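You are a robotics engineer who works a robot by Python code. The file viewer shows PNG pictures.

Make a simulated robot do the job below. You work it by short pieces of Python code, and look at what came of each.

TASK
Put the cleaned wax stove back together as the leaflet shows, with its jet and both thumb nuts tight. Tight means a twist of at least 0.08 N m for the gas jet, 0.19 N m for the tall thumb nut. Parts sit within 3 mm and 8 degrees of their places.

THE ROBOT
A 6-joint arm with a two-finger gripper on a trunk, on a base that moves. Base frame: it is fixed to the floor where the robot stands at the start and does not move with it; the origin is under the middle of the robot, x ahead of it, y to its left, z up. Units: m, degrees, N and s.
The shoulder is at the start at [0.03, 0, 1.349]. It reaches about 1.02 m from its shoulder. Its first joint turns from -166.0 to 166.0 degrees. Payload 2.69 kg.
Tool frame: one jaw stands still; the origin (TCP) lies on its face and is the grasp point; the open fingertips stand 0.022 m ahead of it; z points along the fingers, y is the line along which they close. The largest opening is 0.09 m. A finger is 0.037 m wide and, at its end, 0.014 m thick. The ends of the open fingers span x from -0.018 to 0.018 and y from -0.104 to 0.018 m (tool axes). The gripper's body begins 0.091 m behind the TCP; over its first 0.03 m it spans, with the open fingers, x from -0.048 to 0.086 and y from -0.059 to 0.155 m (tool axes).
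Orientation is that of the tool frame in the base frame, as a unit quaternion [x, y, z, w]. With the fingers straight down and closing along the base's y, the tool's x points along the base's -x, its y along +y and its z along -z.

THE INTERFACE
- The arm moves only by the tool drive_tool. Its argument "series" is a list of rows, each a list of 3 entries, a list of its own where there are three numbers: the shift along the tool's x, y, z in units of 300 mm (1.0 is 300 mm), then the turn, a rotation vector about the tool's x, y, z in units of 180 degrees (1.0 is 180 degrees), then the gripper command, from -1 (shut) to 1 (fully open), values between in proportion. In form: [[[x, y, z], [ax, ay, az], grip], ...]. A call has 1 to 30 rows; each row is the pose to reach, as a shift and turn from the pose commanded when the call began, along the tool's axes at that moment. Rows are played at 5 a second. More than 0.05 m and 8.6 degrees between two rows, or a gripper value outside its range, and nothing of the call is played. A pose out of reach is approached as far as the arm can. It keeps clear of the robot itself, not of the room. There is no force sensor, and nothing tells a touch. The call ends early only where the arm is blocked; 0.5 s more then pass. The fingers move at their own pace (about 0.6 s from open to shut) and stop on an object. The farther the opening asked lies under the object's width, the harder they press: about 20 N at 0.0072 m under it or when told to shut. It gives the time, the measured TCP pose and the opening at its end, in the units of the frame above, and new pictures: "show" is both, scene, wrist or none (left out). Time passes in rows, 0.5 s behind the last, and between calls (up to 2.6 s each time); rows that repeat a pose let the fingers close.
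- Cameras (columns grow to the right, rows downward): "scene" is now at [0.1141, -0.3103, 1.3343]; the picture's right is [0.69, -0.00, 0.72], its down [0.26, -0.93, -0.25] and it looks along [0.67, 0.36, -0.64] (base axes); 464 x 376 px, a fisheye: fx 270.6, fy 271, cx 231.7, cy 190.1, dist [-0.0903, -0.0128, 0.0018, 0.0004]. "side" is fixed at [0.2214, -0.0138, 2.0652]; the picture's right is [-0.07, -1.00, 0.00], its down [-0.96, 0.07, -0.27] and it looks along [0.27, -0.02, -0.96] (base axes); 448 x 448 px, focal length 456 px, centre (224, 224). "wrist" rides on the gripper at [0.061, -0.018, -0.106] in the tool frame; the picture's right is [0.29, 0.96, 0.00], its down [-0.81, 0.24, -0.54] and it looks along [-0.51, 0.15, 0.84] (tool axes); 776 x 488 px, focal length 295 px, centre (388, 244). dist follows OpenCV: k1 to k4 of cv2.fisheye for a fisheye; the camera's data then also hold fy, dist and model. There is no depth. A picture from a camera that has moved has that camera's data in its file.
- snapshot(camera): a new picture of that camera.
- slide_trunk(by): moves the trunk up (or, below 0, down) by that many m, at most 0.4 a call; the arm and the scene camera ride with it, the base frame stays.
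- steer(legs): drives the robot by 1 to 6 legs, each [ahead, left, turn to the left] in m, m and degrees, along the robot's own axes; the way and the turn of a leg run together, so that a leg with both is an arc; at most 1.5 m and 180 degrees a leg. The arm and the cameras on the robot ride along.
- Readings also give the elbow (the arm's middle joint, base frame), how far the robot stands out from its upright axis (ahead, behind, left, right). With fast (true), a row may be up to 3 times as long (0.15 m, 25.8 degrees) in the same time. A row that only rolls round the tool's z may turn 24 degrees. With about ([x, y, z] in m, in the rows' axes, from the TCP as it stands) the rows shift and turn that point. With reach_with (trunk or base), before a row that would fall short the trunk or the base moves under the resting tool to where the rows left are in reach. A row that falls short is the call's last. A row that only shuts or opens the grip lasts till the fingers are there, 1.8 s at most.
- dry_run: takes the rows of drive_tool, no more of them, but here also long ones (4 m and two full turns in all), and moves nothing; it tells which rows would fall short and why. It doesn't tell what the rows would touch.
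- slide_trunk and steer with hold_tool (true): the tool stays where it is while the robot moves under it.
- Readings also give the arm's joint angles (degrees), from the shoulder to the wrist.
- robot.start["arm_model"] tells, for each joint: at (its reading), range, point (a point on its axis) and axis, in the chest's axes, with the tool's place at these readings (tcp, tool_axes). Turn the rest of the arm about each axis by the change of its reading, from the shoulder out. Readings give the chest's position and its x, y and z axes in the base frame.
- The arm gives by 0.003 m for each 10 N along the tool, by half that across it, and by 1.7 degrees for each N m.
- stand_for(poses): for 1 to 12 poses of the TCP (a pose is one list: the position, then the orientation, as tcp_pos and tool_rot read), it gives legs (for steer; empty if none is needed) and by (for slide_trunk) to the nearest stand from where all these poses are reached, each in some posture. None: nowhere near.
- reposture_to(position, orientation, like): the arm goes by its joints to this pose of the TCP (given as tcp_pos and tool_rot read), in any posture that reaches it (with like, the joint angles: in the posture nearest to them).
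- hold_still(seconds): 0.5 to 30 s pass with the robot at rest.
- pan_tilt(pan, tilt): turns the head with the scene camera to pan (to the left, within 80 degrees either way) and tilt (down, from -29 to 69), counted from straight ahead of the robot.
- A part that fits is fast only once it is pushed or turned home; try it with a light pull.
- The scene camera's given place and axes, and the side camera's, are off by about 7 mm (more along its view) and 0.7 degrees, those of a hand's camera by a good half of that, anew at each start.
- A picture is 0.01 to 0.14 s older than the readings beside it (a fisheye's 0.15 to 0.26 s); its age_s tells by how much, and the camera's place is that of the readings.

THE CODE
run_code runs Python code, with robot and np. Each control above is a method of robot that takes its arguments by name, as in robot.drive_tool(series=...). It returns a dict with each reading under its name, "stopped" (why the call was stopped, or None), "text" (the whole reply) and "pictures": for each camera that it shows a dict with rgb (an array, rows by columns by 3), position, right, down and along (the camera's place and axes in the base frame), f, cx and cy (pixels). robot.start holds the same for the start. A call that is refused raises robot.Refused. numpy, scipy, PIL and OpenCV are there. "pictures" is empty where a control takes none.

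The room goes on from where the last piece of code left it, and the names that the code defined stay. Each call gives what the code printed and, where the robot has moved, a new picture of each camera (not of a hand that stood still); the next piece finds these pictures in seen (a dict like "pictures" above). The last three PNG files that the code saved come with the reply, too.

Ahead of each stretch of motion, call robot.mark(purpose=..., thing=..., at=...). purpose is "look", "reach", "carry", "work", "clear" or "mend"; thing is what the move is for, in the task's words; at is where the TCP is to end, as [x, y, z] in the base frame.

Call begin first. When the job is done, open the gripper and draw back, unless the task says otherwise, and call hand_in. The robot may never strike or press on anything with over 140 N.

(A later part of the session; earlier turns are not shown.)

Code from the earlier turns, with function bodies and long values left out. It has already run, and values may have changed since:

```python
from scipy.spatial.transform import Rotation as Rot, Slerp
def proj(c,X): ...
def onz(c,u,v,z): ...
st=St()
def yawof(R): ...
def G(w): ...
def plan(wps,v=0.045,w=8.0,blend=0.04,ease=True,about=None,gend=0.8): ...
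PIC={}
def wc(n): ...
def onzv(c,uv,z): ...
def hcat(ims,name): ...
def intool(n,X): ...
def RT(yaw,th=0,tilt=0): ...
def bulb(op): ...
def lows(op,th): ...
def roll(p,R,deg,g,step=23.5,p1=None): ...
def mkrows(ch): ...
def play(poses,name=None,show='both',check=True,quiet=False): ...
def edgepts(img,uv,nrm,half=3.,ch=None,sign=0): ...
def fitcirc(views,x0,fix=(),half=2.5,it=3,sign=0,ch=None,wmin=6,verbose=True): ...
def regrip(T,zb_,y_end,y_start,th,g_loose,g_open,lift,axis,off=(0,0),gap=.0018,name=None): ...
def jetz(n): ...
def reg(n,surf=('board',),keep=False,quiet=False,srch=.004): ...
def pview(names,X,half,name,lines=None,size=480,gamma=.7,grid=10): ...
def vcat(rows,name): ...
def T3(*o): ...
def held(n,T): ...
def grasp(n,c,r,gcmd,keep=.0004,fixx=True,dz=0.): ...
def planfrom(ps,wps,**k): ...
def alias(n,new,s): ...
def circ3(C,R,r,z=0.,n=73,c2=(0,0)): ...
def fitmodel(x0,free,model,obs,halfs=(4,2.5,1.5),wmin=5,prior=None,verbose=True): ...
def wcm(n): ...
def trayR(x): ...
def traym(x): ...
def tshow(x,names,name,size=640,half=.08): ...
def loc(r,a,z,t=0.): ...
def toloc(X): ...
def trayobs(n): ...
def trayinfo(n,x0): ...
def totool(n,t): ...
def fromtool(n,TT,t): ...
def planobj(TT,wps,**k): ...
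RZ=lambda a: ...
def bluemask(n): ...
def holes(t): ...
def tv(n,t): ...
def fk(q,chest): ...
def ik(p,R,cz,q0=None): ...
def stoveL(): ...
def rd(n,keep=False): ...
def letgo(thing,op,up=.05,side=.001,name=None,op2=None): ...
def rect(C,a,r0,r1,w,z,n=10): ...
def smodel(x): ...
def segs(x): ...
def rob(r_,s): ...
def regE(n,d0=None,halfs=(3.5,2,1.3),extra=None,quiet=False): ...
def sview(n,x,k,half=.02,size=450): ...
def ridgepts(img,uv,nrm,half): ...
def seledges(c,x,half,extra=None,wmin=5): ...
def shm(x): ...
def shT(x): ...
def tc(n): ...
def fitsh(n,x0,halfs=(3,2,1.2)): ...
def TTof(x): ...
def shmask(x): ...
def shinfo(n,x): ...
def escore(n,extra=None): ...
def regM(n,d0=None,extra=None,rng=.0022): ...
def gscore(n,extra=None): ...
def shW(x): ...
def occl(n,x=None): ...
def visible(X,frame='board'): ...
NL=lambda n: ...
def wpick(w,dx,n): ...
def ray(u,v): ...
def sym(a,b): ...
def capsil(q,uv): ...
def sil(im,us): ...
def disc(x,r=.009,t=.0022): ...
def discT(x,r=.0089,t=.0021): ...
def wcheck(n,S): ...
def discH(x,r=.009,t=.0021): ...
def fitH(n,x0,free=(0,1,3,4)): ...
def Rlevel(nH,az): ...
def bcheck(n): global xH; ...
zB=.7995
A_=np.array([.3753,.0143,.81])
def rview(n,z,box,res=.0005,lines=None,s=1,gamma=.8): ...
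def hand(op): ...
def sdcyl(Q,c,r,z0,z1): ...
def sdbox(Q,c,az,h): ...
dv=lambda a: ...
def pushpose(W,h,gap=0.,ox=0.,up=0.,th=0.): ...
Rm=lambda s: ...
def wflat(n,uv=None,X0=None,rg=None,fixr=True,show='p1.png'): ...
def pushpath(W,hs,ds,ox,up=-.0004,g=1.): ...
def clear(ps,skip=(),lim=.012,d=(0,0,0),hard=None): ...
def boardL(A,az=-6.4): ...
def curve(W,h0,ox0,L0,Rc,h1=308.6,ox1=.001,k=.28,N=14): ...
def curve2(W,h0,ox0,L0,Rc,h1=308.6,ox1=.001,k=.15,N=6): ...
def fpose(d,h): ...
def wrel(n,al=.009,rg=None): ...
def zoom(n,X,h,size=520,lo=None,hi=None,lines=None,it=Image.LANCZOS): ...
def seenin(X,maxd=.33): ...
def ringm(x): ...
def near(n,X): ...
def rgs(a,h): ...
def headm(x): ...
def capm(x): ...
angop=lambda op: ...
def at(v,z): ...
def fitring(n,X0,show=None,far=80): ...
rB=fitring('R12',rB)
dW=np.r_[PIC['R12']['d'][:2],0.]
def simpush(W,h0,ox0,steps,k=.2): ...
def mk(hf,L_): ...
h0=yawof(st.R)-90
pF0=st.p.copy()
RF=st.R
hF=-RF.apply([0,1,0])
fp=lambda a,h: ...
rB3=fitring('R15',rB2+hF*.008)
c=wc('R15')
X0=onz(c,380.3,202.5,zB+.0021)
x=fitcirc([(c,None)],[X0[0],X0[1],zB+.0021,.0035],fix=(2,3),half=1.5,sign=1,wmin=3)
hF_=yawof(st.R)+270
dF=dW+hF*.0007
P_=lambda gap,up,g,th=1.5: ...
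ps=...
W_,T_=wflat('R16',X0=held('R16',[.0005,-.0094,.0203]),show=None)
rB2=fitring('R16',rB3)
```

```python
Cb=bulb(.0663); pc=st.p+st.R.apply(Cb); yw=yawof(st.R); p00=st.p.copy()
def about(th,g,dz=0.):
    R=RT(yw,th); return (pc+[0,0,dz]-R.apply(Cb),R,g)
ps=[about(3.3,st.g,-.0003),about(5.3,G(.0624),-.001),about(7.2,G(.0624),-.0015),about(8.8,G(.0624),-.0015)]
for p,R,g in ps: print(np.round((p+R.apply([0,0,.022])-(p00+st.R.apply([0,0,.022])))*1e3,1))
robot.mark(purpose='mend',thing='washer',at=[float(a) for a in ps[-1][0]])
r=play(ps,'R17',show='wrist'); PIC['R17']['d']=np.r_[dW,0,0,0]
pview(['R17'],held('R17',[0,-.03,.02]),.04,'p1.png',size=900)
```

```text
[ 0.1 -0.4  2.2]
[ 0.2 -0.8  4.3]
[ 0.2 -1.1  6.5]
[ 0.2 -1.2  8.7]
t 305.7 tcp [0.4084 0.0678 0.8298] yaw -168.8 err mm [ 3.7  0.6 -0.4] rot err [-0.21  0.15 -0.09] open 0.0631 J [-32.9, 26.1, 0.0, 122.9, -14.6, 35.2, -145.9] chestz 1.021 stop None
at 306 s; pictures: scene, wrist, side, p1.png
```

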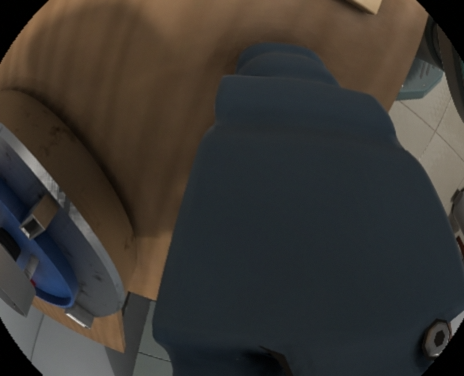

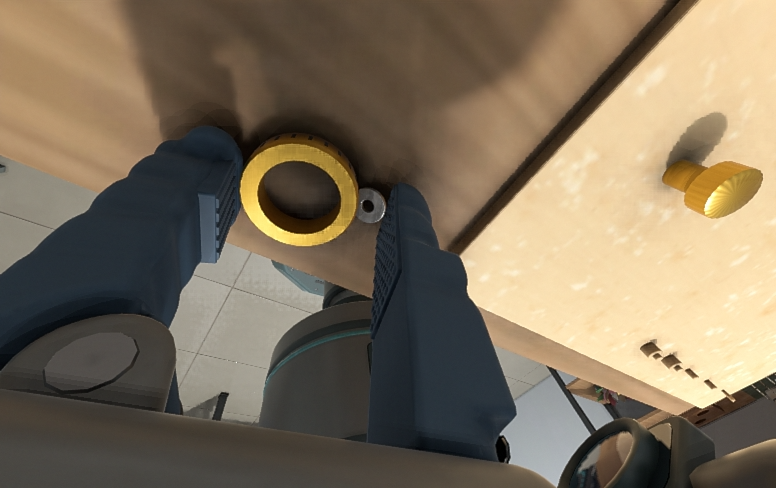

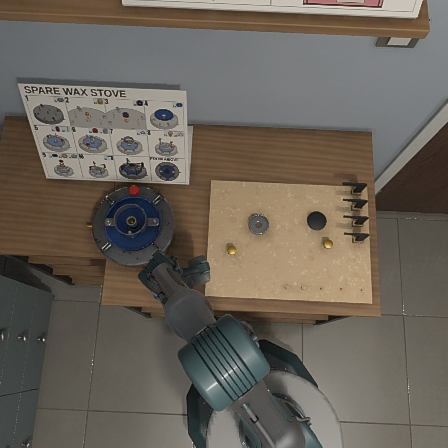

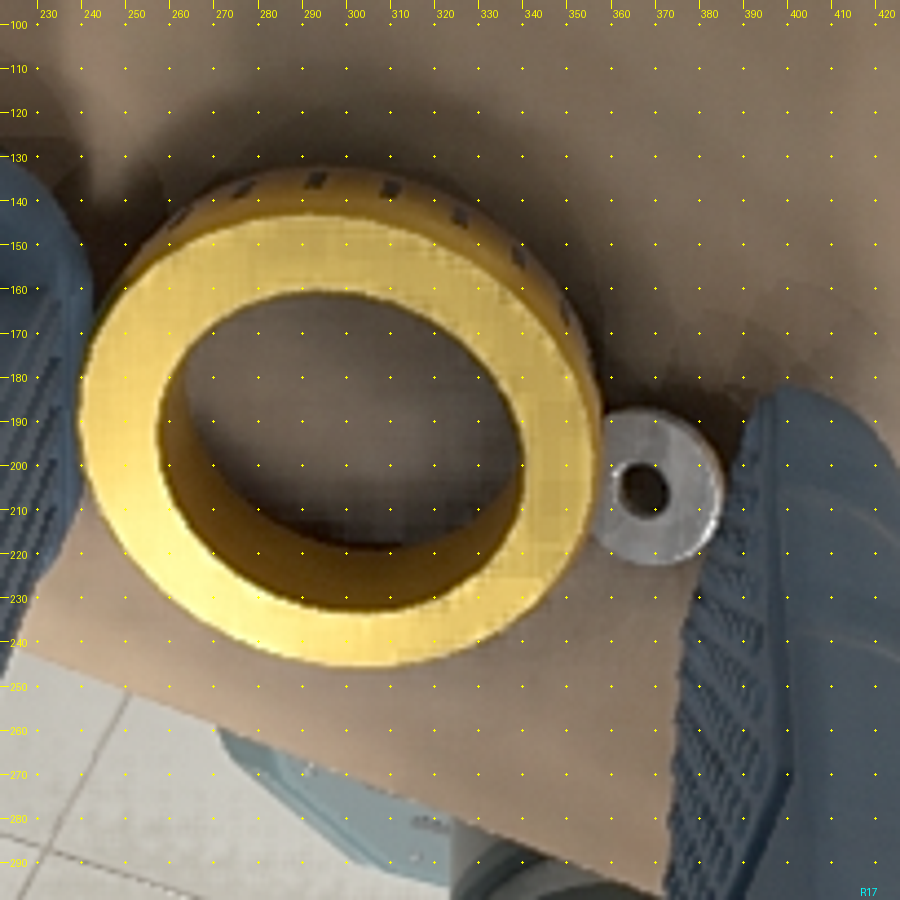

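```python
def wdisc(x,r=.009,t=.0021):
    "world disc: centre, rotation vector/10 from flat"
    R=Rot.from_rotvec(np.array(x[3:6])*10); q=np.linspace(0,2*np.pi,73); cc=lambda r_,h: x[:3]+R.apply(np.c_[r_*np.cos(q),r_*np.sin(q),np.full(len(q),h)])
    return {'u':cc(r,t/2),'d':cc(r,-t/2),'h':cc(.0036,t/2),'hd':cc(.0036,-t/2)}
def ring6(x):
    R=Rot.from_rotvec([x[3]*10,x[4]*10,0]); q=np.linspace(0,2*np.pi,97); cc=lambda r_,h: x[:3]+R.apply(np.c_[r_*np.cos(q),r_*np.sin(q),np.full(len(q),h)])
    return {'to':cc(.0248,0),'ti':cc(.018,0),'bi':cc(.018,-.0139),'bo':cc(.0248,-.0139),'m':cc(.026,-.002)}
def fitring6(n,X0):
    c=wcm(n); a=near(n,X0); x=np.r_[X0,0,0]
    x=fitmodel(x,range(5),ring6,[(c,'ti',None,0),(c,'bi',rgs(a+180,50),0),(c,'to',rgs(a,45),0),(c,'to',rgs(a+180,45),0)],halfs=(4,2.5,1.5),wmin=3)
    print(n,'ring',np.round(x[:3],4),'tilt',np.round(np.degrees(x[3:5]*10),1),'in tool',np.round(intool(n,x[:3])*1e3,1)); return x
for n in ('R14','R15','R16','R17'): x6=fitring6(n,fitring(n,rB2) if n!='R14' else fitring(n,rB))
n='R17'; c=wc(n); ax=np.cross(hF,[0,0,1.]); best=[]
for phi in (0,10,20,30,40):
    a=np.radians(phi); X0=onz(c,367.5,205,zB+.0021+.009*np.sin(a)); x=np.r_[X0-[0,0,.001],-ax*a/10]; x[5]=0
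    x=fitmodel(x,(0,1,2,3,4),wdisc,[(c,'u',(30,110)),(c,'u',(230,360)),(c,'h',None)],halfs=(2,1.5,1.2),wmin=3)
    nn=Rot.from_rotvec(x[3:]*10).apply([0,0,1]); print(phi,np.round(x[:3],4),'tilt along %.1f across %.1f'%(np.degrees(np.arcsin(nn@hF)),np.degrees(np.arcsin(nn@ax))),np.round(intool(n,x[:3])*1e3,1)); best.append(x)
x=best[2]
im=pview([n],x[:3],.013,None,size=700,lines=list(wdisc(x).values())+[ring6(x6)['m']])+pview([n],x[:3],.013,None,size=700); hcat(im,'p1.png')
```

```text
fit n 121 med 0.24
fit n 181 med 0.18
R14 ring [0.3992 0.1034 0.8128] tilt [0.4 0.1] in tool [ -0.1 -48.1   9. ]
fit n 120 med 0.22
fit n 179 med 0.13
R15 ring [0.3983 0.1073 0.8125] tilt [0.5 0.3] in tool [ -0.1 -36.3  21.3]
fit n 121 med 0.23
fit n 180 med 0.15
R16 ring [0.3983 0.1065 0.8126] tilt [0.3 0.3] in tool [  0.5 -42.5   8. ]
fit n 121 med 0.17
fit n 181 med 0.11
R17 ring [0.3986 0.1031 0.8137] tilt [-1.1 -0.6] in tool [  0.1 -39.4  10.6]
fit n 113 med 0.19
0 [0.4015 0.0687 0.797 ] tilt along 37.2 across 6.9 [-3.7 -8.1 32.4]
fit n 113 med 0.18
10 [0.4016 0.0687 0.7971] tilt along 37.4 across 7.0 [-3.6 -8.1 32.3]
fit n 112 med 0.20
20 [0.4021 0.0691 0.7983] tilt along 38.2 across 5.2 [-3.  -8.1 31. ]
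fit n 113 med 0.22
30 [0.4073 0.0733 0.8102] tilt along 28.2 across -6.0 [ 2.8 -9.4 18.8]
fit n 112 med 0.19
40 [0.4021 0.0691 0.7983] tilt along 38.4 across 5.3 [-3.1 -8.1 31.1]
at 306 s; pictures: p1.png
```

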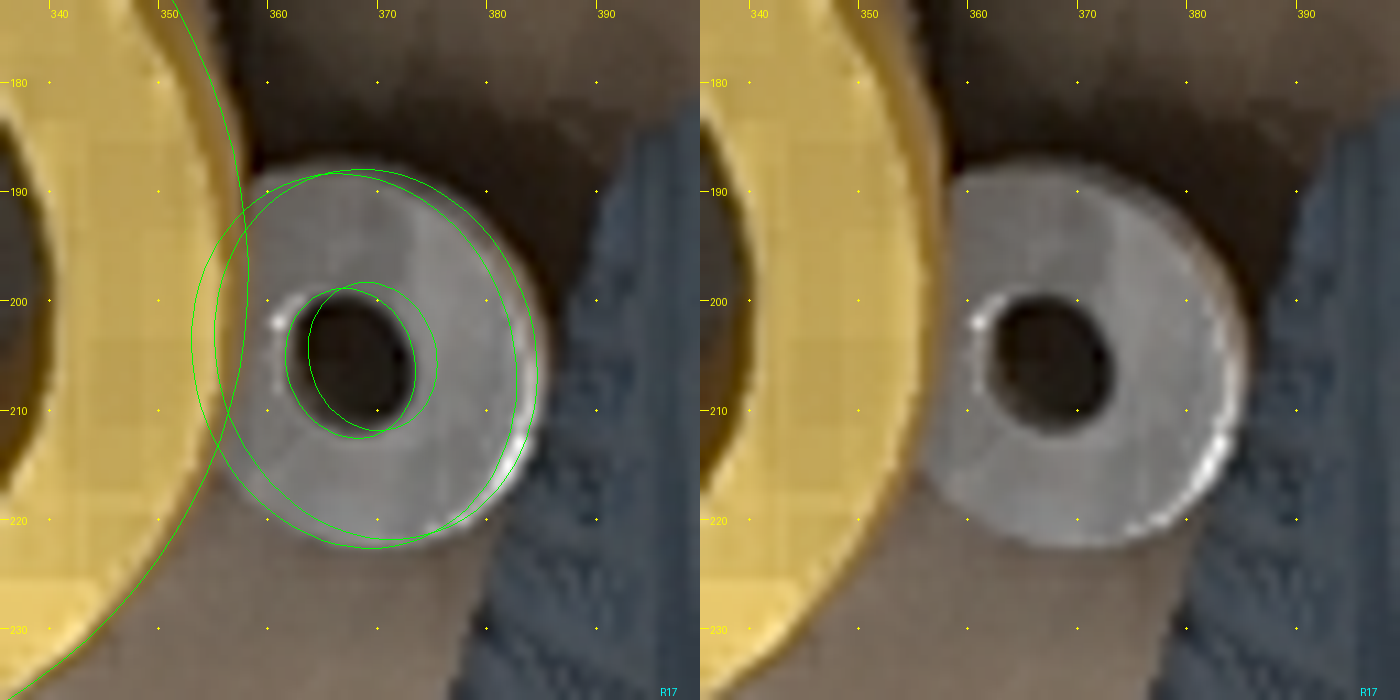

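```python
ps=[about(9.4,G(.0592),-.001),about(9.6,G(.0592),-.0005),about(9.6,G(.0592),-.0005)]
robot.mark(purpose='mend',thing='washer',at=[float(a) for a in ps[-1][0]])
r=play(ps,'R18',show='wrist'); PIC['R18']['d']=np.r_[dW,0,0,0]
x6=fitring6('R18',fitring('R18',x6[:3]-hF*.003))
def wtilt(n,phi,x6,tw=0):
    "washer with its foot at the ring, tipped up by phi"
    a=np.radians(phi); foot=np.array([x6[0],x6[1],zB])-hF*(.0249+.0021*np.sin(a))
    cen=foot-hF*(.0085*np.cos(a)-.00105*np.sin(a))+[0,0,.0087*np.sin(a)+.00105*np.cos(a)]
    return np.r_[cen,-ax*a/10]
ims=[pview(['R18'],held('R18',[0,-.006,.02]),.013,None,size=500,lines=list(wdisc(wtilt('R18',p_,x6)).values()) if p_ else None)[0] for p_ in (0,45,58)]
ims2=[pview(['R17'],held('R17',[0,-.006,.02]),.013,None,size=500,lines=list(wdisc(wtilt('R17',p_,fitring6('R17',fitring('R17',rB2)))).values()) if p_ else None)[0] for p_ in (0,30,42)]
vcat([ims,ims2],'p1.png')
```

```text
t 306.4 tcp [0.408  0.0668 0.8311] yaw -168.7 err mm [ 3.4 -0.6 -1.2] rot err [0.12 0.27 0.02] open 0.0593 J [-33.2, 25.9, 0.0, 122.9, -15.1, 35.7, -145.3] chestz 1.021 stop None
fit n 120 med 0.28
fit n 179 med 0.11
R18 ring [0.4    0.0978 0.8145] tilt [-2.5 -0.6] in tool [  0.5 -34.2  12.3]
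fit n 121 med 0.17
fit n 181 med 0.11
R17 ring [0.3986 0.1031 0.8137] tilt [-1.1 -0.6] in tool [  0.1 -39.4  10.6]
fit n 121 med 0.17
fit n 181 med 0.11
R17 ring [0.3986 0.1031 0.8137] tilt [-1.1 -0.6] in tool [  0.1 -39.4  10.6]
at 306 s; pictures: scene, wrist, side, p1.png
```

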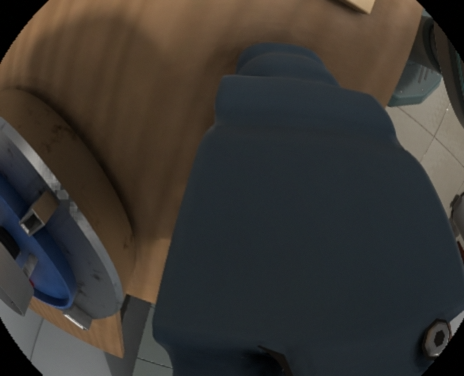

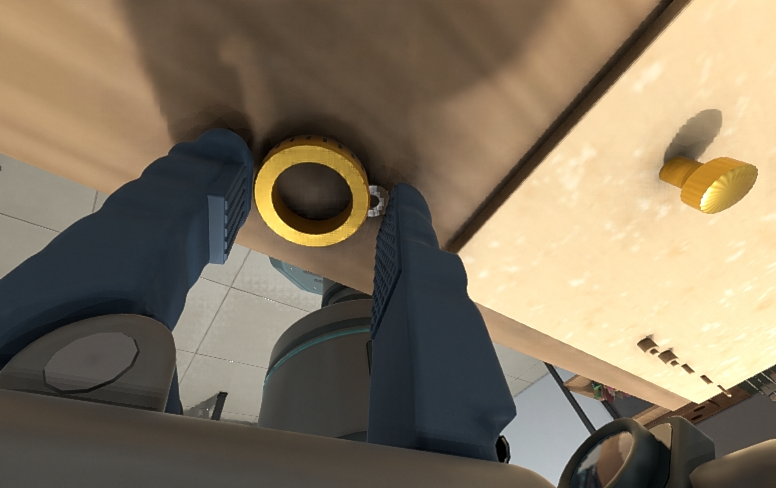

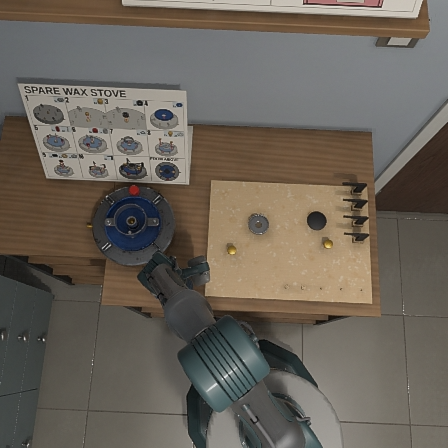

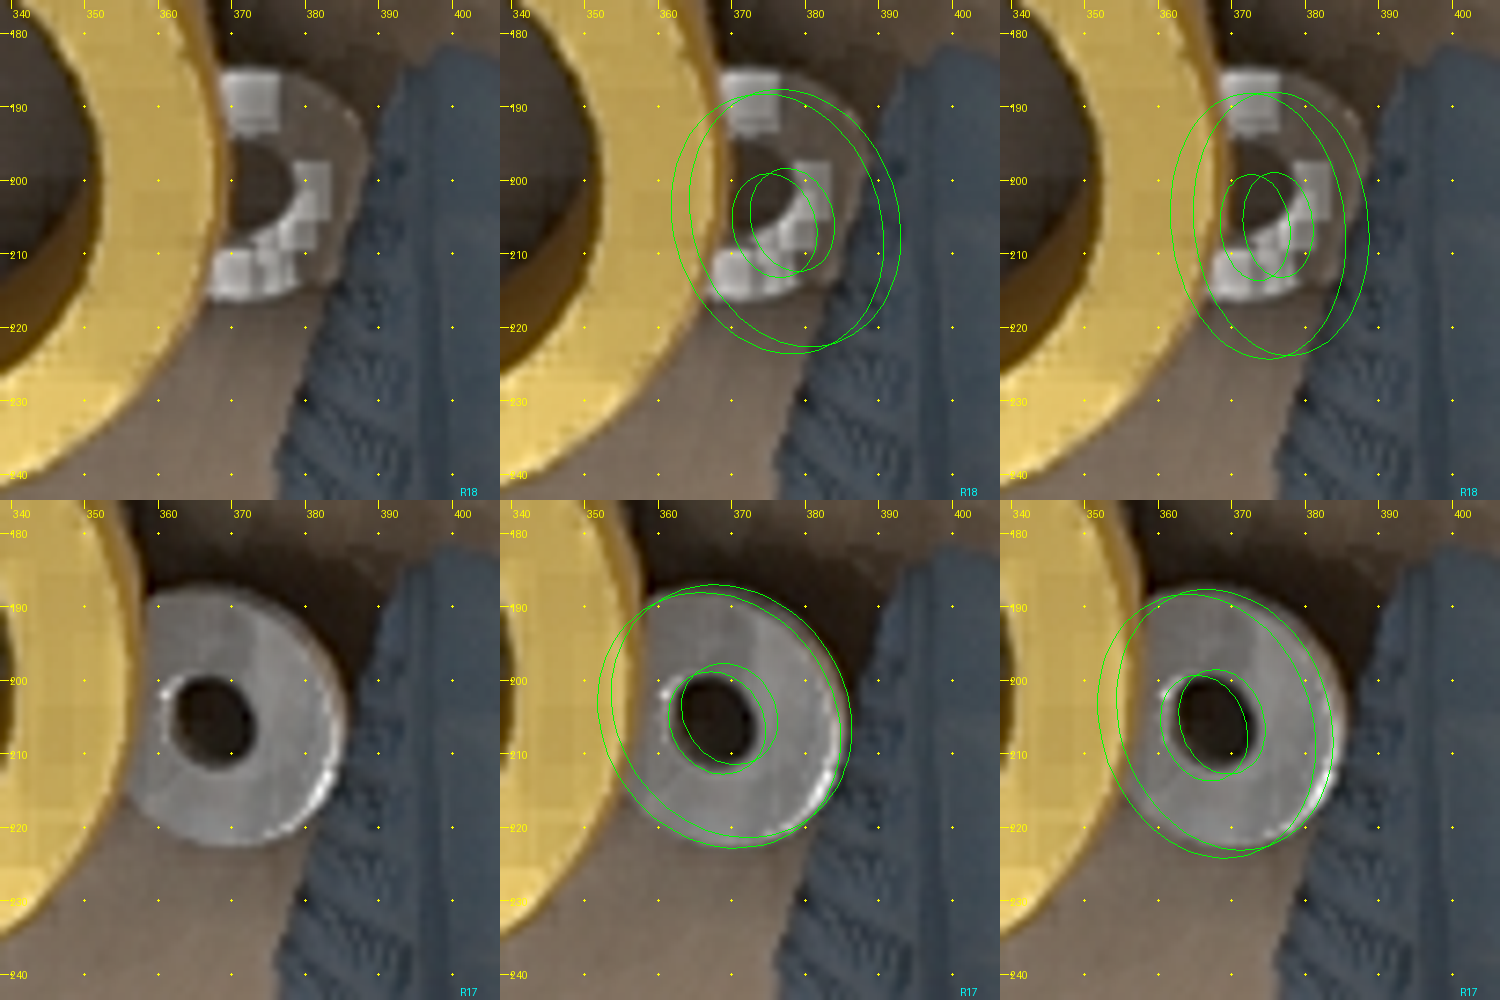

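```python
c=wc('R18'); X0=onz(c,373,200.5,zB+.0021)
x=fitcirc([(c,(20,100,250,300))],[X0[0],X0[1],zB+.0021,.009],fix=(2,3),half=2,sign=0,wmin=2); W_=x[:3]
print(W_,'dist',np.hypot(*(x6[:2]-W_[:2])),'lateral',(W_-x6[:3])@ax)
def padpose(X,up,th,g,ox=.0005):
    "fixed pad's lower edge over the point X"
    R=RT(hF_-270,th); return (np.array([X[0],X[1],zB+up])-R.apply([ox,-.0004,.0223])-dW,R,g)
rc=np.array([x6[0],x6[1],0]); 
far=W_+hF*(.009+.002)
ps=[padpose(rc-hF*.031,.008,6,G(.075)),padpose(rc-hF*.026,.0075,2.5,G(.082)),padpose((rc-hF*.026+far)/2,.007,1.5,G(.082)),padpose(far,.007,1.5,G(.082)),padpose(W_,.007,1.5,G(.085)),padpose(W_-hF*.0115,.005,1.5,G(.085)),padpose(W_-hF*.012,.001,1.5,G(.085))]
print([np.round(p[0],4) for p in ps])
robot.mark(purpose='mend',thing='washer',at=[float(a) for a in ps[-1][0]])
r=play(ps,'R19',show='wrist'); PIC['R19']['d']=np.r_[dW,0,0,0]
x6=fitring6('R19',fitring('R19',np.r_[(far+hF*.0255)[:2],zB+.0135]))
W_,T_=wflat('R19',X0=W_)
```

```text
circle [405.78  68.56 801.6    9.  ] n 27 med 0.11
[0.4058 0.0686 0.8016] dist 0.029811019769773663 lateral -7.698594927468752e-05
[array([0.4042, 0.07  , 0.8297]), array([0.4034, 0.0735, 0.8293]), array([0.4028, 0.0767, 0.8288]), array([0.402 , 0.0802, 0.8288]), array([0.4042, 0.0694, 0.8288]), array([0.4064, 0.0581, 0.8268]), array([0.4065, 0.0576, 0.8228])]
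t 308.1 tcp [0.412  0.0563 0.8226] yaw -168.6 err mm [ 5.5 -1.3 -0.2] rot err [-0.14  0.25  0.12] open 0.0853 J [-27.8, 25.5, 0.0, 125.2, -3.0, 29.9, -160.8] chestz 1.021 stop None
fit n 121 med 0.10
fit n 181 med 0.10
R19 ring [0.3967 0.1034 0.813 ] tilt [ 0.4 -0.1] in tool [ -1.7 -48.    8.5]
circle [404.09  67.87 801.6    9.  ] n 72 med 0.20
washer [0.4041 0.0679 0.8016] in tool [ -1.3 -12.   20.9]
at 308 s; pictures: scene, wrist, side, p1.png
```

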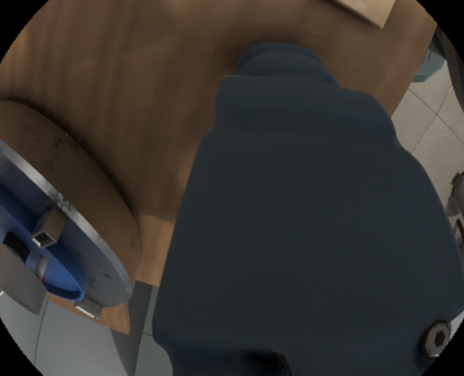

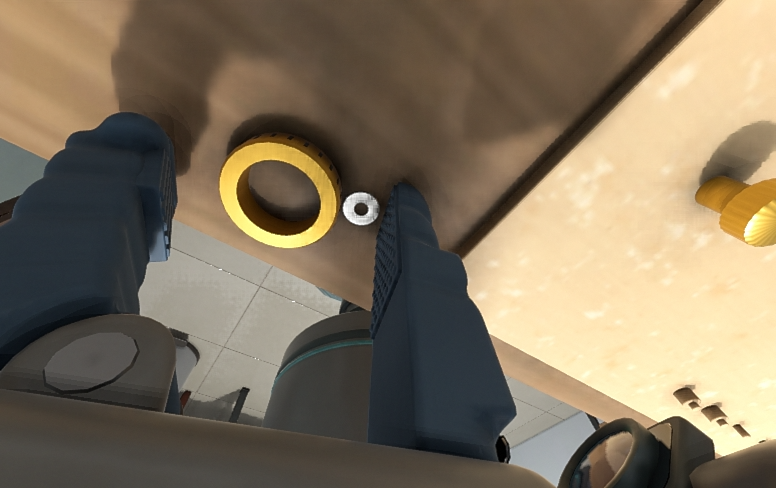

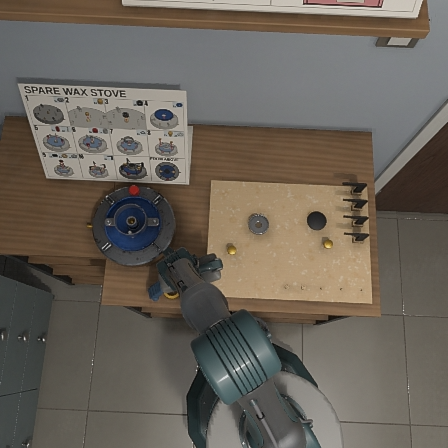

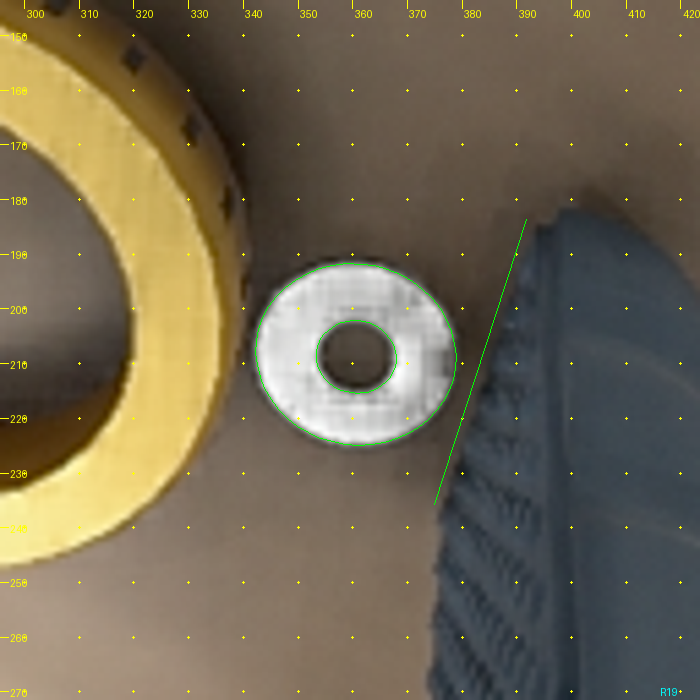

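```python
dF=dW+hF*.0003
def P_(gap,up,g,th=1.):
    p,R=pushpose(W_,hF_,gap,-.0005,up,th); return (p-dF,R,g)
ps=[P_(.001,-.0005,G(.078)),P_(-.003,-.0009,G(.072)),P_(-.0036,-.0009,G(.0651)),P_(-.0036,-.0009,G(.0651)),P_(-.0036,-.0009,G(.0651))]
Cb=bulb(.066); pc=ps[-1][0]+ps[-1][1].apply(Cb); yw=yawof(ps[-1][1]); tip0=ps[-1][0]+ps[-1][1].apply([0,0,.022])
ps+=[about(2.6,G(.0651),.0003),about(4.4,G(.0651),.0003),about(6.0,G(.0651),.0003)]
for p,R,g in ps[-3:]: print(np.round((p+R.apply([0,0,.022])-tip0)*1e3,1))
robot.mark(purpose='mend',thing='washer',at=[float(a) for a in ps[-1][0]])
r=play(ps,'R20',show='wrist'); PIC['R20']['d']=np.r_[dW,0,0,0]
x6=fitring6('R20',fitring('R20',x6[:3]+hF*.001))
def wshow(n,phis,x6,X=None): hcat([pview([n],held(n,[0,-.006,.02]) if X is None else X,.013,None,size=500,lines=list(wdisc(wtilt(n,p_,x6)).values()) if p_ is not None else None)[0] for p_ in (None,)+tuple(phis)],'p1.png')
wshow('R20',(0,22),x6)
```

```text
[ 0.1 -0.4  2.5]
[ 0.2 -0.8  5. ]
[ 0.2 -1.   7.3]
t 310.5 tcp [0.4092 0.0616 0.8285] yaw -169.0 err mm [ 4.6 -1.8 -0.2] rot err [-0.34  0.08 -0.22] open 0.0646 J [-31.1, 25.5, 0.0, 124.0, -10.8, 33.1, -150.6] chestz 1.0211 stop None
fit n 120 med 0.11
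fit n 181 med 0.10
R20 ring [0.3977 0.1017 0.8128] tilt [0.4 0.2] in tool [ -0.2 -41.4  11.7]
at 311 s; pictures: scene, wrist, side, p1.png
```

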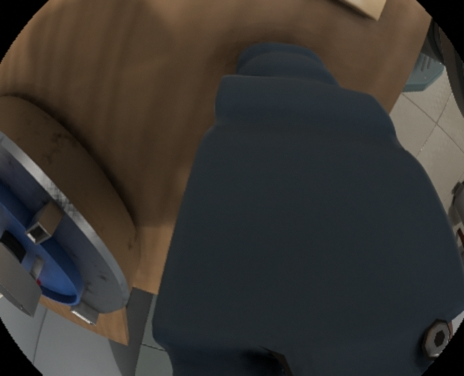

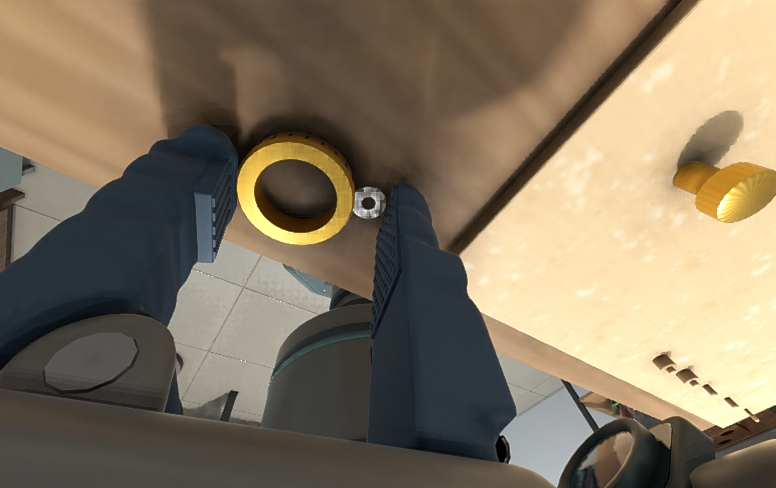

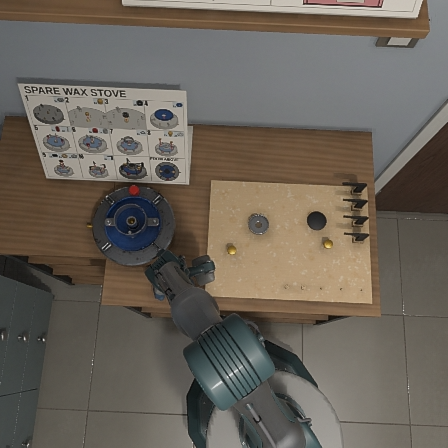

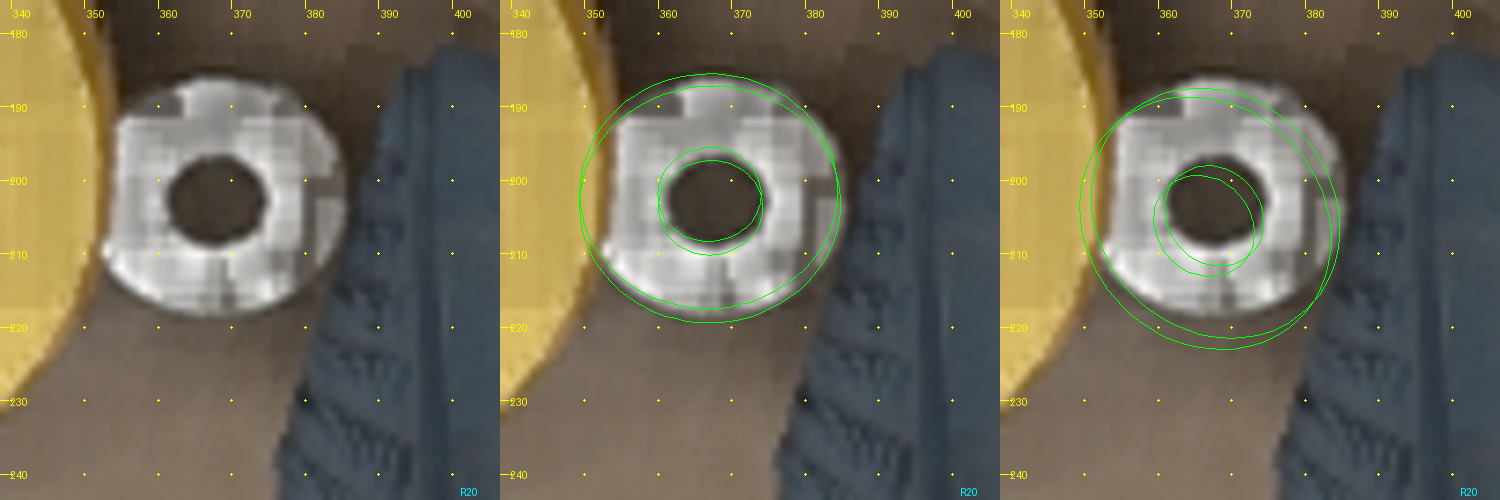

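```python
W_,T_=wflat('R20',uv=(367.5,202.5),rg=(0,110,240,360),show=None); rB=x6[:3].copy(); print(W_,rB)
# bench front edge from stored pictures
def edgefit(n,y0,y1,z=zB,half=6,show=True):
    c=wcm(n); Y=np.linspace(y0,y1,40); P0=np.c_[.342+(Y-.02)*np.tan(np.radians(6.4)),Y,np.full(40,z)]
    uv=proj(c,P0); nn=proj(c,P0+dv(173.6)*.001)-uv; nn/=np.linalg.norm(nn,axis=1,keepdims=True)
    ok=(uv[:,0]>8)&(uv[:,0]<768)&(uv[:,1]>8)&(uv[:,1]<480); ui=np.clip(uv,0,[775,487]).astype(int); ok&=c['fm'][ui[:,1],ui[:,0]]==0
    p,w=edgepts(c['rgb'],uv[ok],nn[ok],half,None,0); Q=onzv(c,p[w>4],z); X=(Q-A_)@dv(-6.4); Yb_=(Q-A_)@dv(83.6)
    print(n,len(Q),'X med %.1f sd %.1f'%(np.median(X)*1e3,1.48*np.median(abs(X-np.median(X)))*1e3),'Y %.0f..%.0f'%(Yb_.min()*1e3,Yb_.max()*1e3),'cam X %.0f'%((c['position']-A_)@dv(-6.4)*1e3)); return np.median(X)
for n in ('U0','R2','R10','R11','R12','R13','R14','R16','R19','R20'):
    try: edgefit(n,.0,.15)
    except Exception as ex: print(n,ex)
Xe=-.033
for th_,yy in ((-15,.058),(-10,.058),(0,.058),(-15,.10)):
    P1=A_+dv(-6.4)*(Xe-.009)+dv(83.6)*yy; R=RT(83.6,th_); p=np.array([P1[0],P1[1],zB-.008])-R.apply([0,0,.022])
    d=robot.dry_run(series=mkrows([(p+[0,0,.05],R,1.),(p,R,1.)])); print(th_,yy,p,ik(p,R,1.02,[-30,22,0,135,0,25,-50]),d['text'][:300])
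print({k:v for k,v in st.r.items() if k not in('pictures','text')})
```

```text
circle [404.81  68.87 801.6    9.  ] n 47 med 0.19
washer [0.4048 0.0689 0.8016] in tool [ 0.4 -9.1 26.3]
[0.4048 0.0689 0.8016] [0.3977 0.1017 0.8128]
U0 24 X med -34.3 sd 0.1 Y 36..125 cam X 11
R2 31 X med -34.8 sd 0.1 Y -18..98 cam X -34
R10 29 X med -34.8 sd 0.5 Y -18..133 cam X 65
R11 34 X med -34.4 sd 0.3 Y 5..133 cam X 42
R12 31 X med -34.4 sd 0.2 Y -18..133 cam X 48
R13 26 X med -34.2 sd 0.2 Y 36..133 cam X 78
R14 30 X med -35.0 sd 0.2 Y 21..133 cam X 83
R16 24 X med -34.1 sd 0.1 Y 28..117 cam X 78
R19 29 X med -35.5 sd 0.2 Y 21..129 cam X 81
R20 23 X med -35.0 sd 0.3 Y 24..110 cam X 76
-15 0.058 [0.3344 0.0773 0.8128] (array([-42.,  20.,   0., 142., -56.,  13.,  13.]), 0.0) every row is in reach
-10 0.058 [0.3362 0.077  0.8132] (array([-40.,  21.,   0., 140., -29.,  15., -16.]), 0.0) every row is in reach
0 0.058 [0.34   0.0766 0.8135] (array([-35.,  23.,   0., 134.,   0.,  23., -49.]), 0.0) every row is in reach
-15 0.1 [0.3391 0.119  0.8128] (array([-47.,  23.,   0., 137., -47.,  16.,   8.]), 0.0) every row is in reach
{'stopped': None, 't': 310.5, 'tcp_pos': [0.4092, 0.0616, 0.8285], 'tool_rot': [0.994, 0.096, 0.004, 0.055], 'opening': 0.0646, 'joint angles': [-31.1, 25.5, 0.0, 124.0, -10.8, 33.1, -150.6], 'elbow': [0.2108, -0.0292, 1.3711], "joints allow a turn about the tool's z of": [320.0, -20.0], 'trunk travel left (down, up)': [-0.088, 0.452], 'robot x, y, heading': [0.0013, -0.1409, 0.1], 'stands out': [0.489, 0.27, 0.287, 0.27], 'chest position': [0.0024, -0.1373, 1.0211], 'chest axes': [[1.0, 0.0012, -0.0022], [-0.0012, 1.0, -0.0014], [0.0022, 0.0014, 1.0]], 'head pan, tilt': [5.0, 45.0]}
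at 311 s; pictures: scene, wrist, side
```

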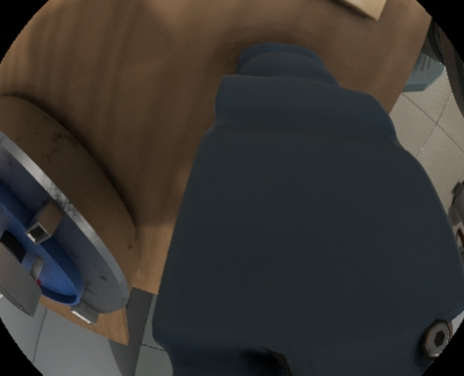

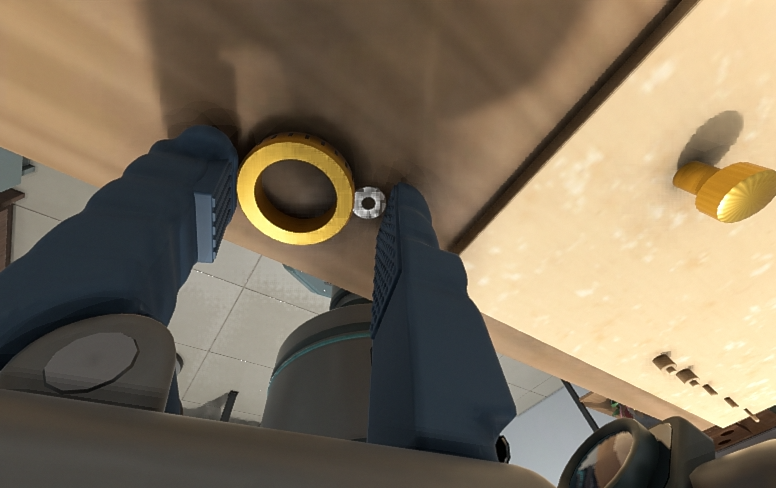

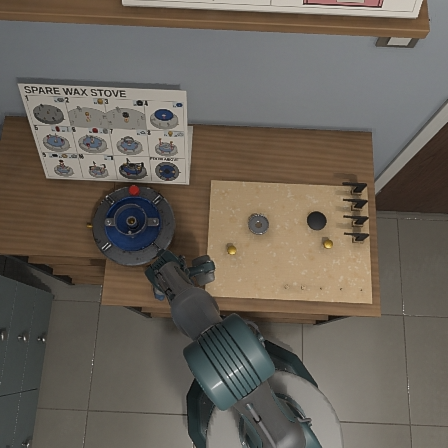

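```python
Xb=dv(-6.4); Yb=dv(83.6)
R_=RT(hF_-270,8.0); Tr2=np.array([0,-.0262,.0108])
rTop=np.array([rB[0],rB[1],zB+.0139])
pg=rTop-R_.apply(Tr2)-dW; tip=pg+R_.apply([0,0,.022]); print('tip',tip[2]-zB,lows(.05,8),lows(.062,8),pg[2]-zB)
ps=[((st.p+pg)/2+[0,0,.0005],RT(hF_-270,7),G(.062)),(pg+hF*.0003,R_,G(.061)),(pg+hF*.0003,R_,G(.0465)),(pg+hF*.0003,R_,G(.0465)),(pg+hF*.0003,R_,G(.0465))]
robot.mark(purpose='mend',thing='flame ring (backstop for the fallen washer)',at=[float(a) for a in pg])
r=play(ps,'R21',show='wrist'); PIC['R21']['d']=np.r_[dW,0,0,0]
x6=fitring6('R21',fitring('R21',rTop)); Tr2=intool('R21',x6[:3])
```

```text
tip 0.006455332875248132 [-17.6 -26.8 -21.8] [-16.6 -25.8 -21.8] 0.028241230387562655
t 312.5 tcp [0.4049 0.0787 0.8272] yaw -169.1 err mm [ 3.6 -0.1 -0.5] rot err [-0.04 -0.27 -0.29] open 0.0496 J [-34.1, 26.4, 0.0, 122.9, -13.5, 34.3, -145.3] chestz 1.0211 stop None
fit n 121 med 0.18
fit n 178 med 0.11
R21 ring [0.3982 0.1014 0.8137] tilt [-0.2  0.5] in tool [  0.5 -25.5  10.6]
at 312 s; pictures: scene, wrist, side
```

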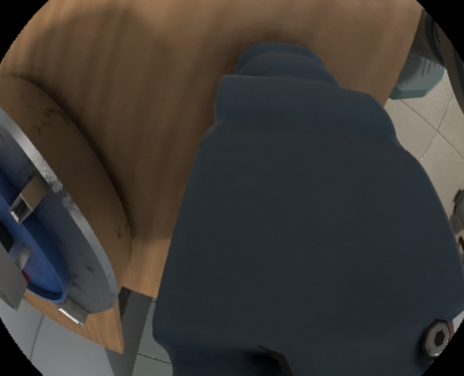

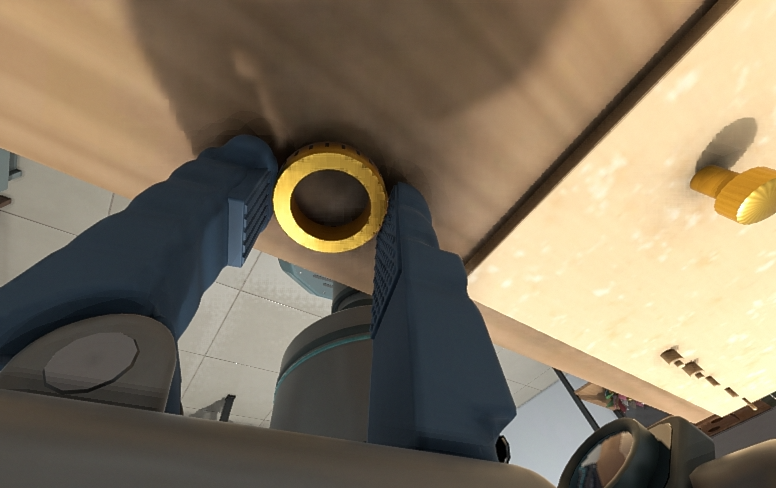

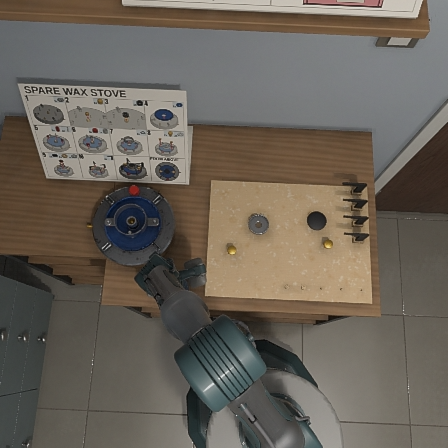

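```python
zR=st.p[2]; Tr2=np.array([.0005,-.0255,.0108])
def ringpose(C,up=0.,yaw=173.6):
    R=RT(yaw,8.); p=np.array([C[0],C[1],0])-R.apply(Tr2)-dW; p[2]=zR+up; return (p,R,st.g)
C1_=W_+Xb*.040
ps=plan([(st.p+[0,0,.007],st.R,None,.007),ringpose(C1_+Yb*.012,.007,178)+(.022,),ringpose(C1_,.005)+(.012,),ringpose(C1_,.0002)+(.005,)],blend=.004)
clear(ps,d=dW,skip=('ring','bench'),hard=.003)
robot.mark(purpose='mend',thing='flame ring (backstop for the fallen washer)',at=[float(a) for a in ps[-1][0]])
r=play(ps,'R22',show='wrist'); PIC['R22']['d']=np.r_[dW,0,0,0]
W2_,T_=wflat('R22',X0=W_,rg=(190,350)); print('Y offset',(W2_-held('R22',Tr2))@Yb*1e3,'X',(W2_-held('R22',Tr2))@Xb*1e3)
```

```text
6 rows;
t 314.0 tcp [0.4444 0.0403 0.8272] yaw 173.6 err mm [ 4.  -1.3 -0.7] rot err [-0.27  0.02 -0.04] open 0.0496 J [-26.9, 28.7, 0.0, 118.4, -11.4, 37.9, -137.3] chestz 1.021 stop None
circle [404.43  69.   801.6    9.  ] n 34 med 0.09
washer [0.4044 0.069  0.8016] in tool [-39.9 -27.3  22.8]
Y offset 0.08533799337490643 X -40.39420864854538
at 314 s; pictures: scene, wrist, side, p1.png
```

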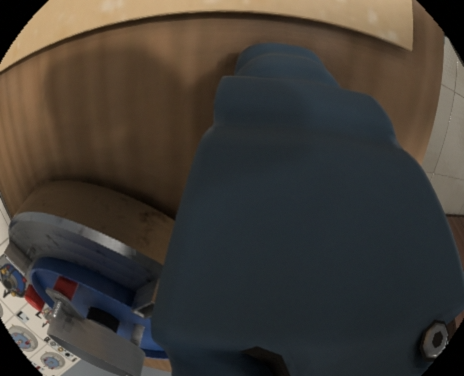

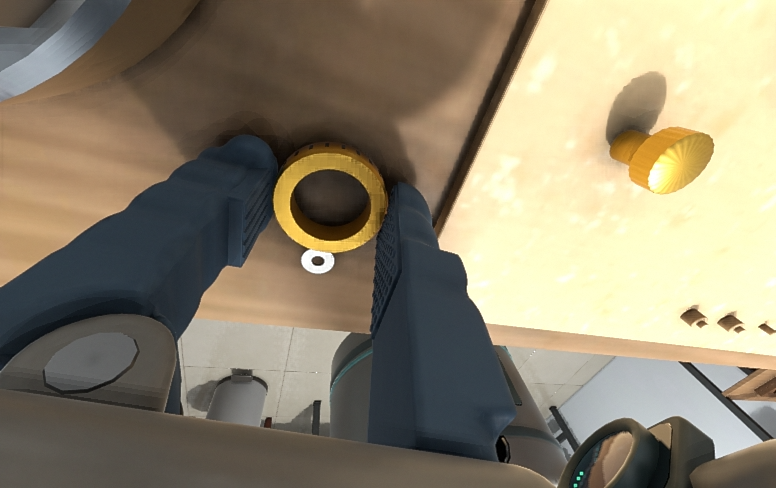

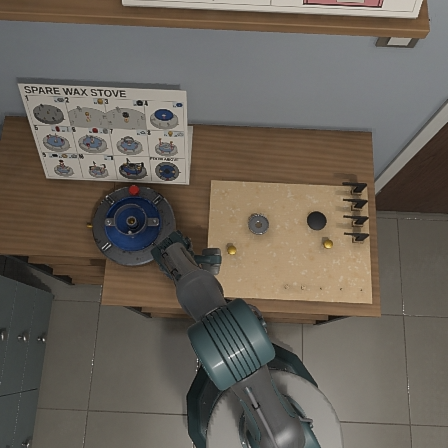

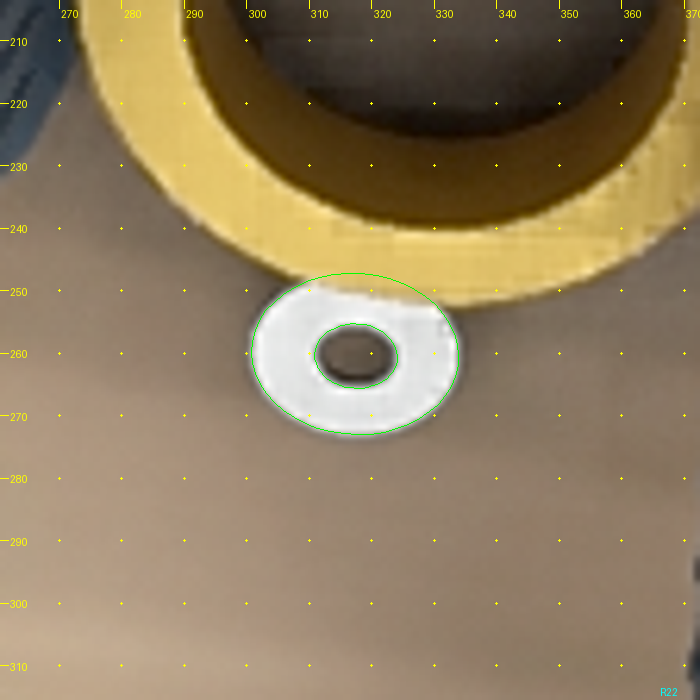

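```python
p0=st.p.copy()
ps=[(p0-Xb*s,st.R,st.g) for s in (.005,.012,.021,.029,.0345)]
robot.mark(purpose='mend',thing='washer',at=[float(a) for a in ps[-1][0]])
r=play(ps,'R23',show='wrist'); PIC['R23']['d']=np.r_[dW,0,0,0]
def ringpush(n):
    C=held(n,Tr2); X0=C-Xb*.0338; X0[2]=zB+.0021
    W,T=wflat(n,X0=X0,rg=(190,350)); Xe=edgefit(n,.03,.13)
    print('Y offset %.1f X %.1f; centre inside the edge by %.1f'%((W-C)@Yb*1e3,(W-C)@Xb*1e3,((W-A_)@Xb-Xe)*1e3)); return W,(W-C)@Yb,(W-A_)@Xb-Xe
W_,oy,ins=ringpush('R23')
```

```text
t 315.4 tcp [0.4097 0.0438 0.8265] yaw 173.6 err mm [ 3.6 -1.7 -1.4] rot err [-0.27 -0.09 -0.03] open 0.0496 J [-29.4, 26.1, 0.0, 123.5, -11.7, 35.6, -134.4] chestz 1.021 stop None
circle [377.   73.6 801.6   9. ] n 34 med 0.09
washer [0.377  0.0736 0.8016] in tool [-33.2 -28.8  22.6]
R23 29 X med -35.0 sd 0.2 Y 25..97 cam X 91
Y offset 1.6 X -33.7; centre inside the edge by 30.0
at 315 s; pictures: scene, wrist, side, p1.png
```

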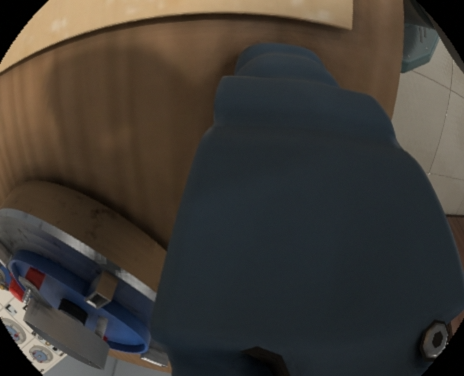

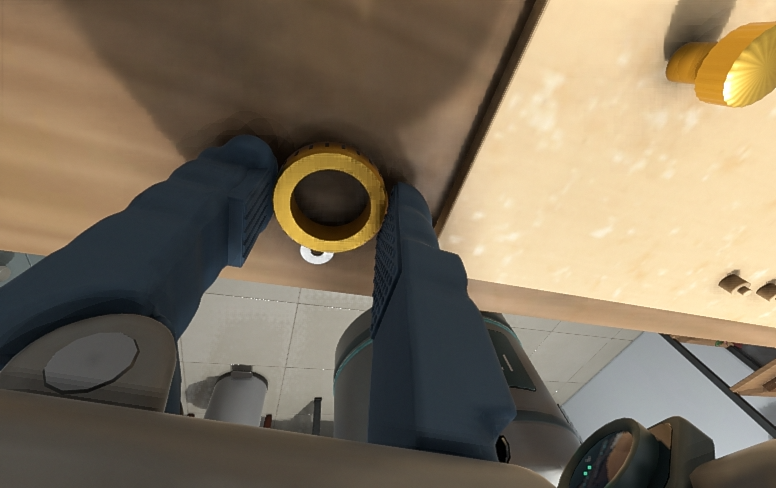

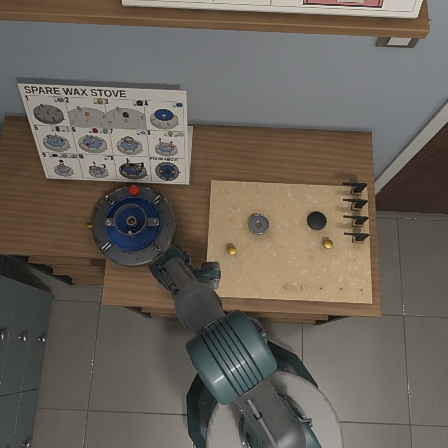

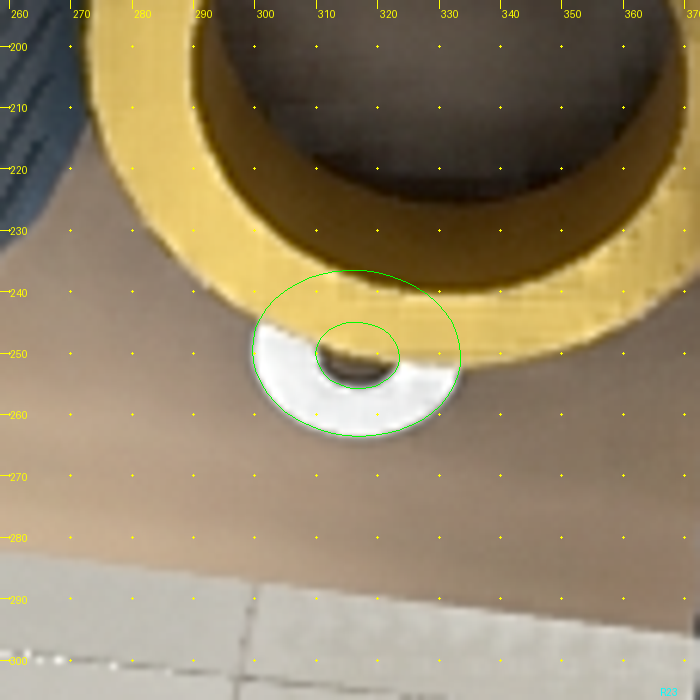

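```python
p0=st.p.copy()
ps=[(p0-Xb*s+Yb*y,st.R,st.g) for s,y in ((.004,.002),(.011,.003),(.017,.003),(.021,.003))]
robot.mark(purpose='mend',thing='washer',at=[float(a) for a in ps[-1][0]])
r=play(ps,'R24',show='wrist'); PIC['R24']['d']=np.r_[dW,0,0,0]
W_,oy,ins=ringpush('R24')
```

```text
t 316.5 tcp [0.3888 0.0501 0.8292] yaw 173.7 err mm [ 3.3 -0.7  1.3] rot err [-0.27 -0.08  0.09] open 0.0496 J [-31.4, 24.7, 0.0, 126.1, -11.7, 34.7, -132.2] chestz 1.021 stop None
circle [357.65  76.97 801.6    9.  ] n 34 med 0.10
washer [0.3577 0.077  0.8016] in tool [-31.8 -27.   22.8]
R24 26 X med -34.7 sd 0.3 Y 30..95 cam X 70
Y offset -0.2 X -32.3; centre inside the edge by 10.1
at 317 s; pictures: scene, wrist, side, p1.png
```

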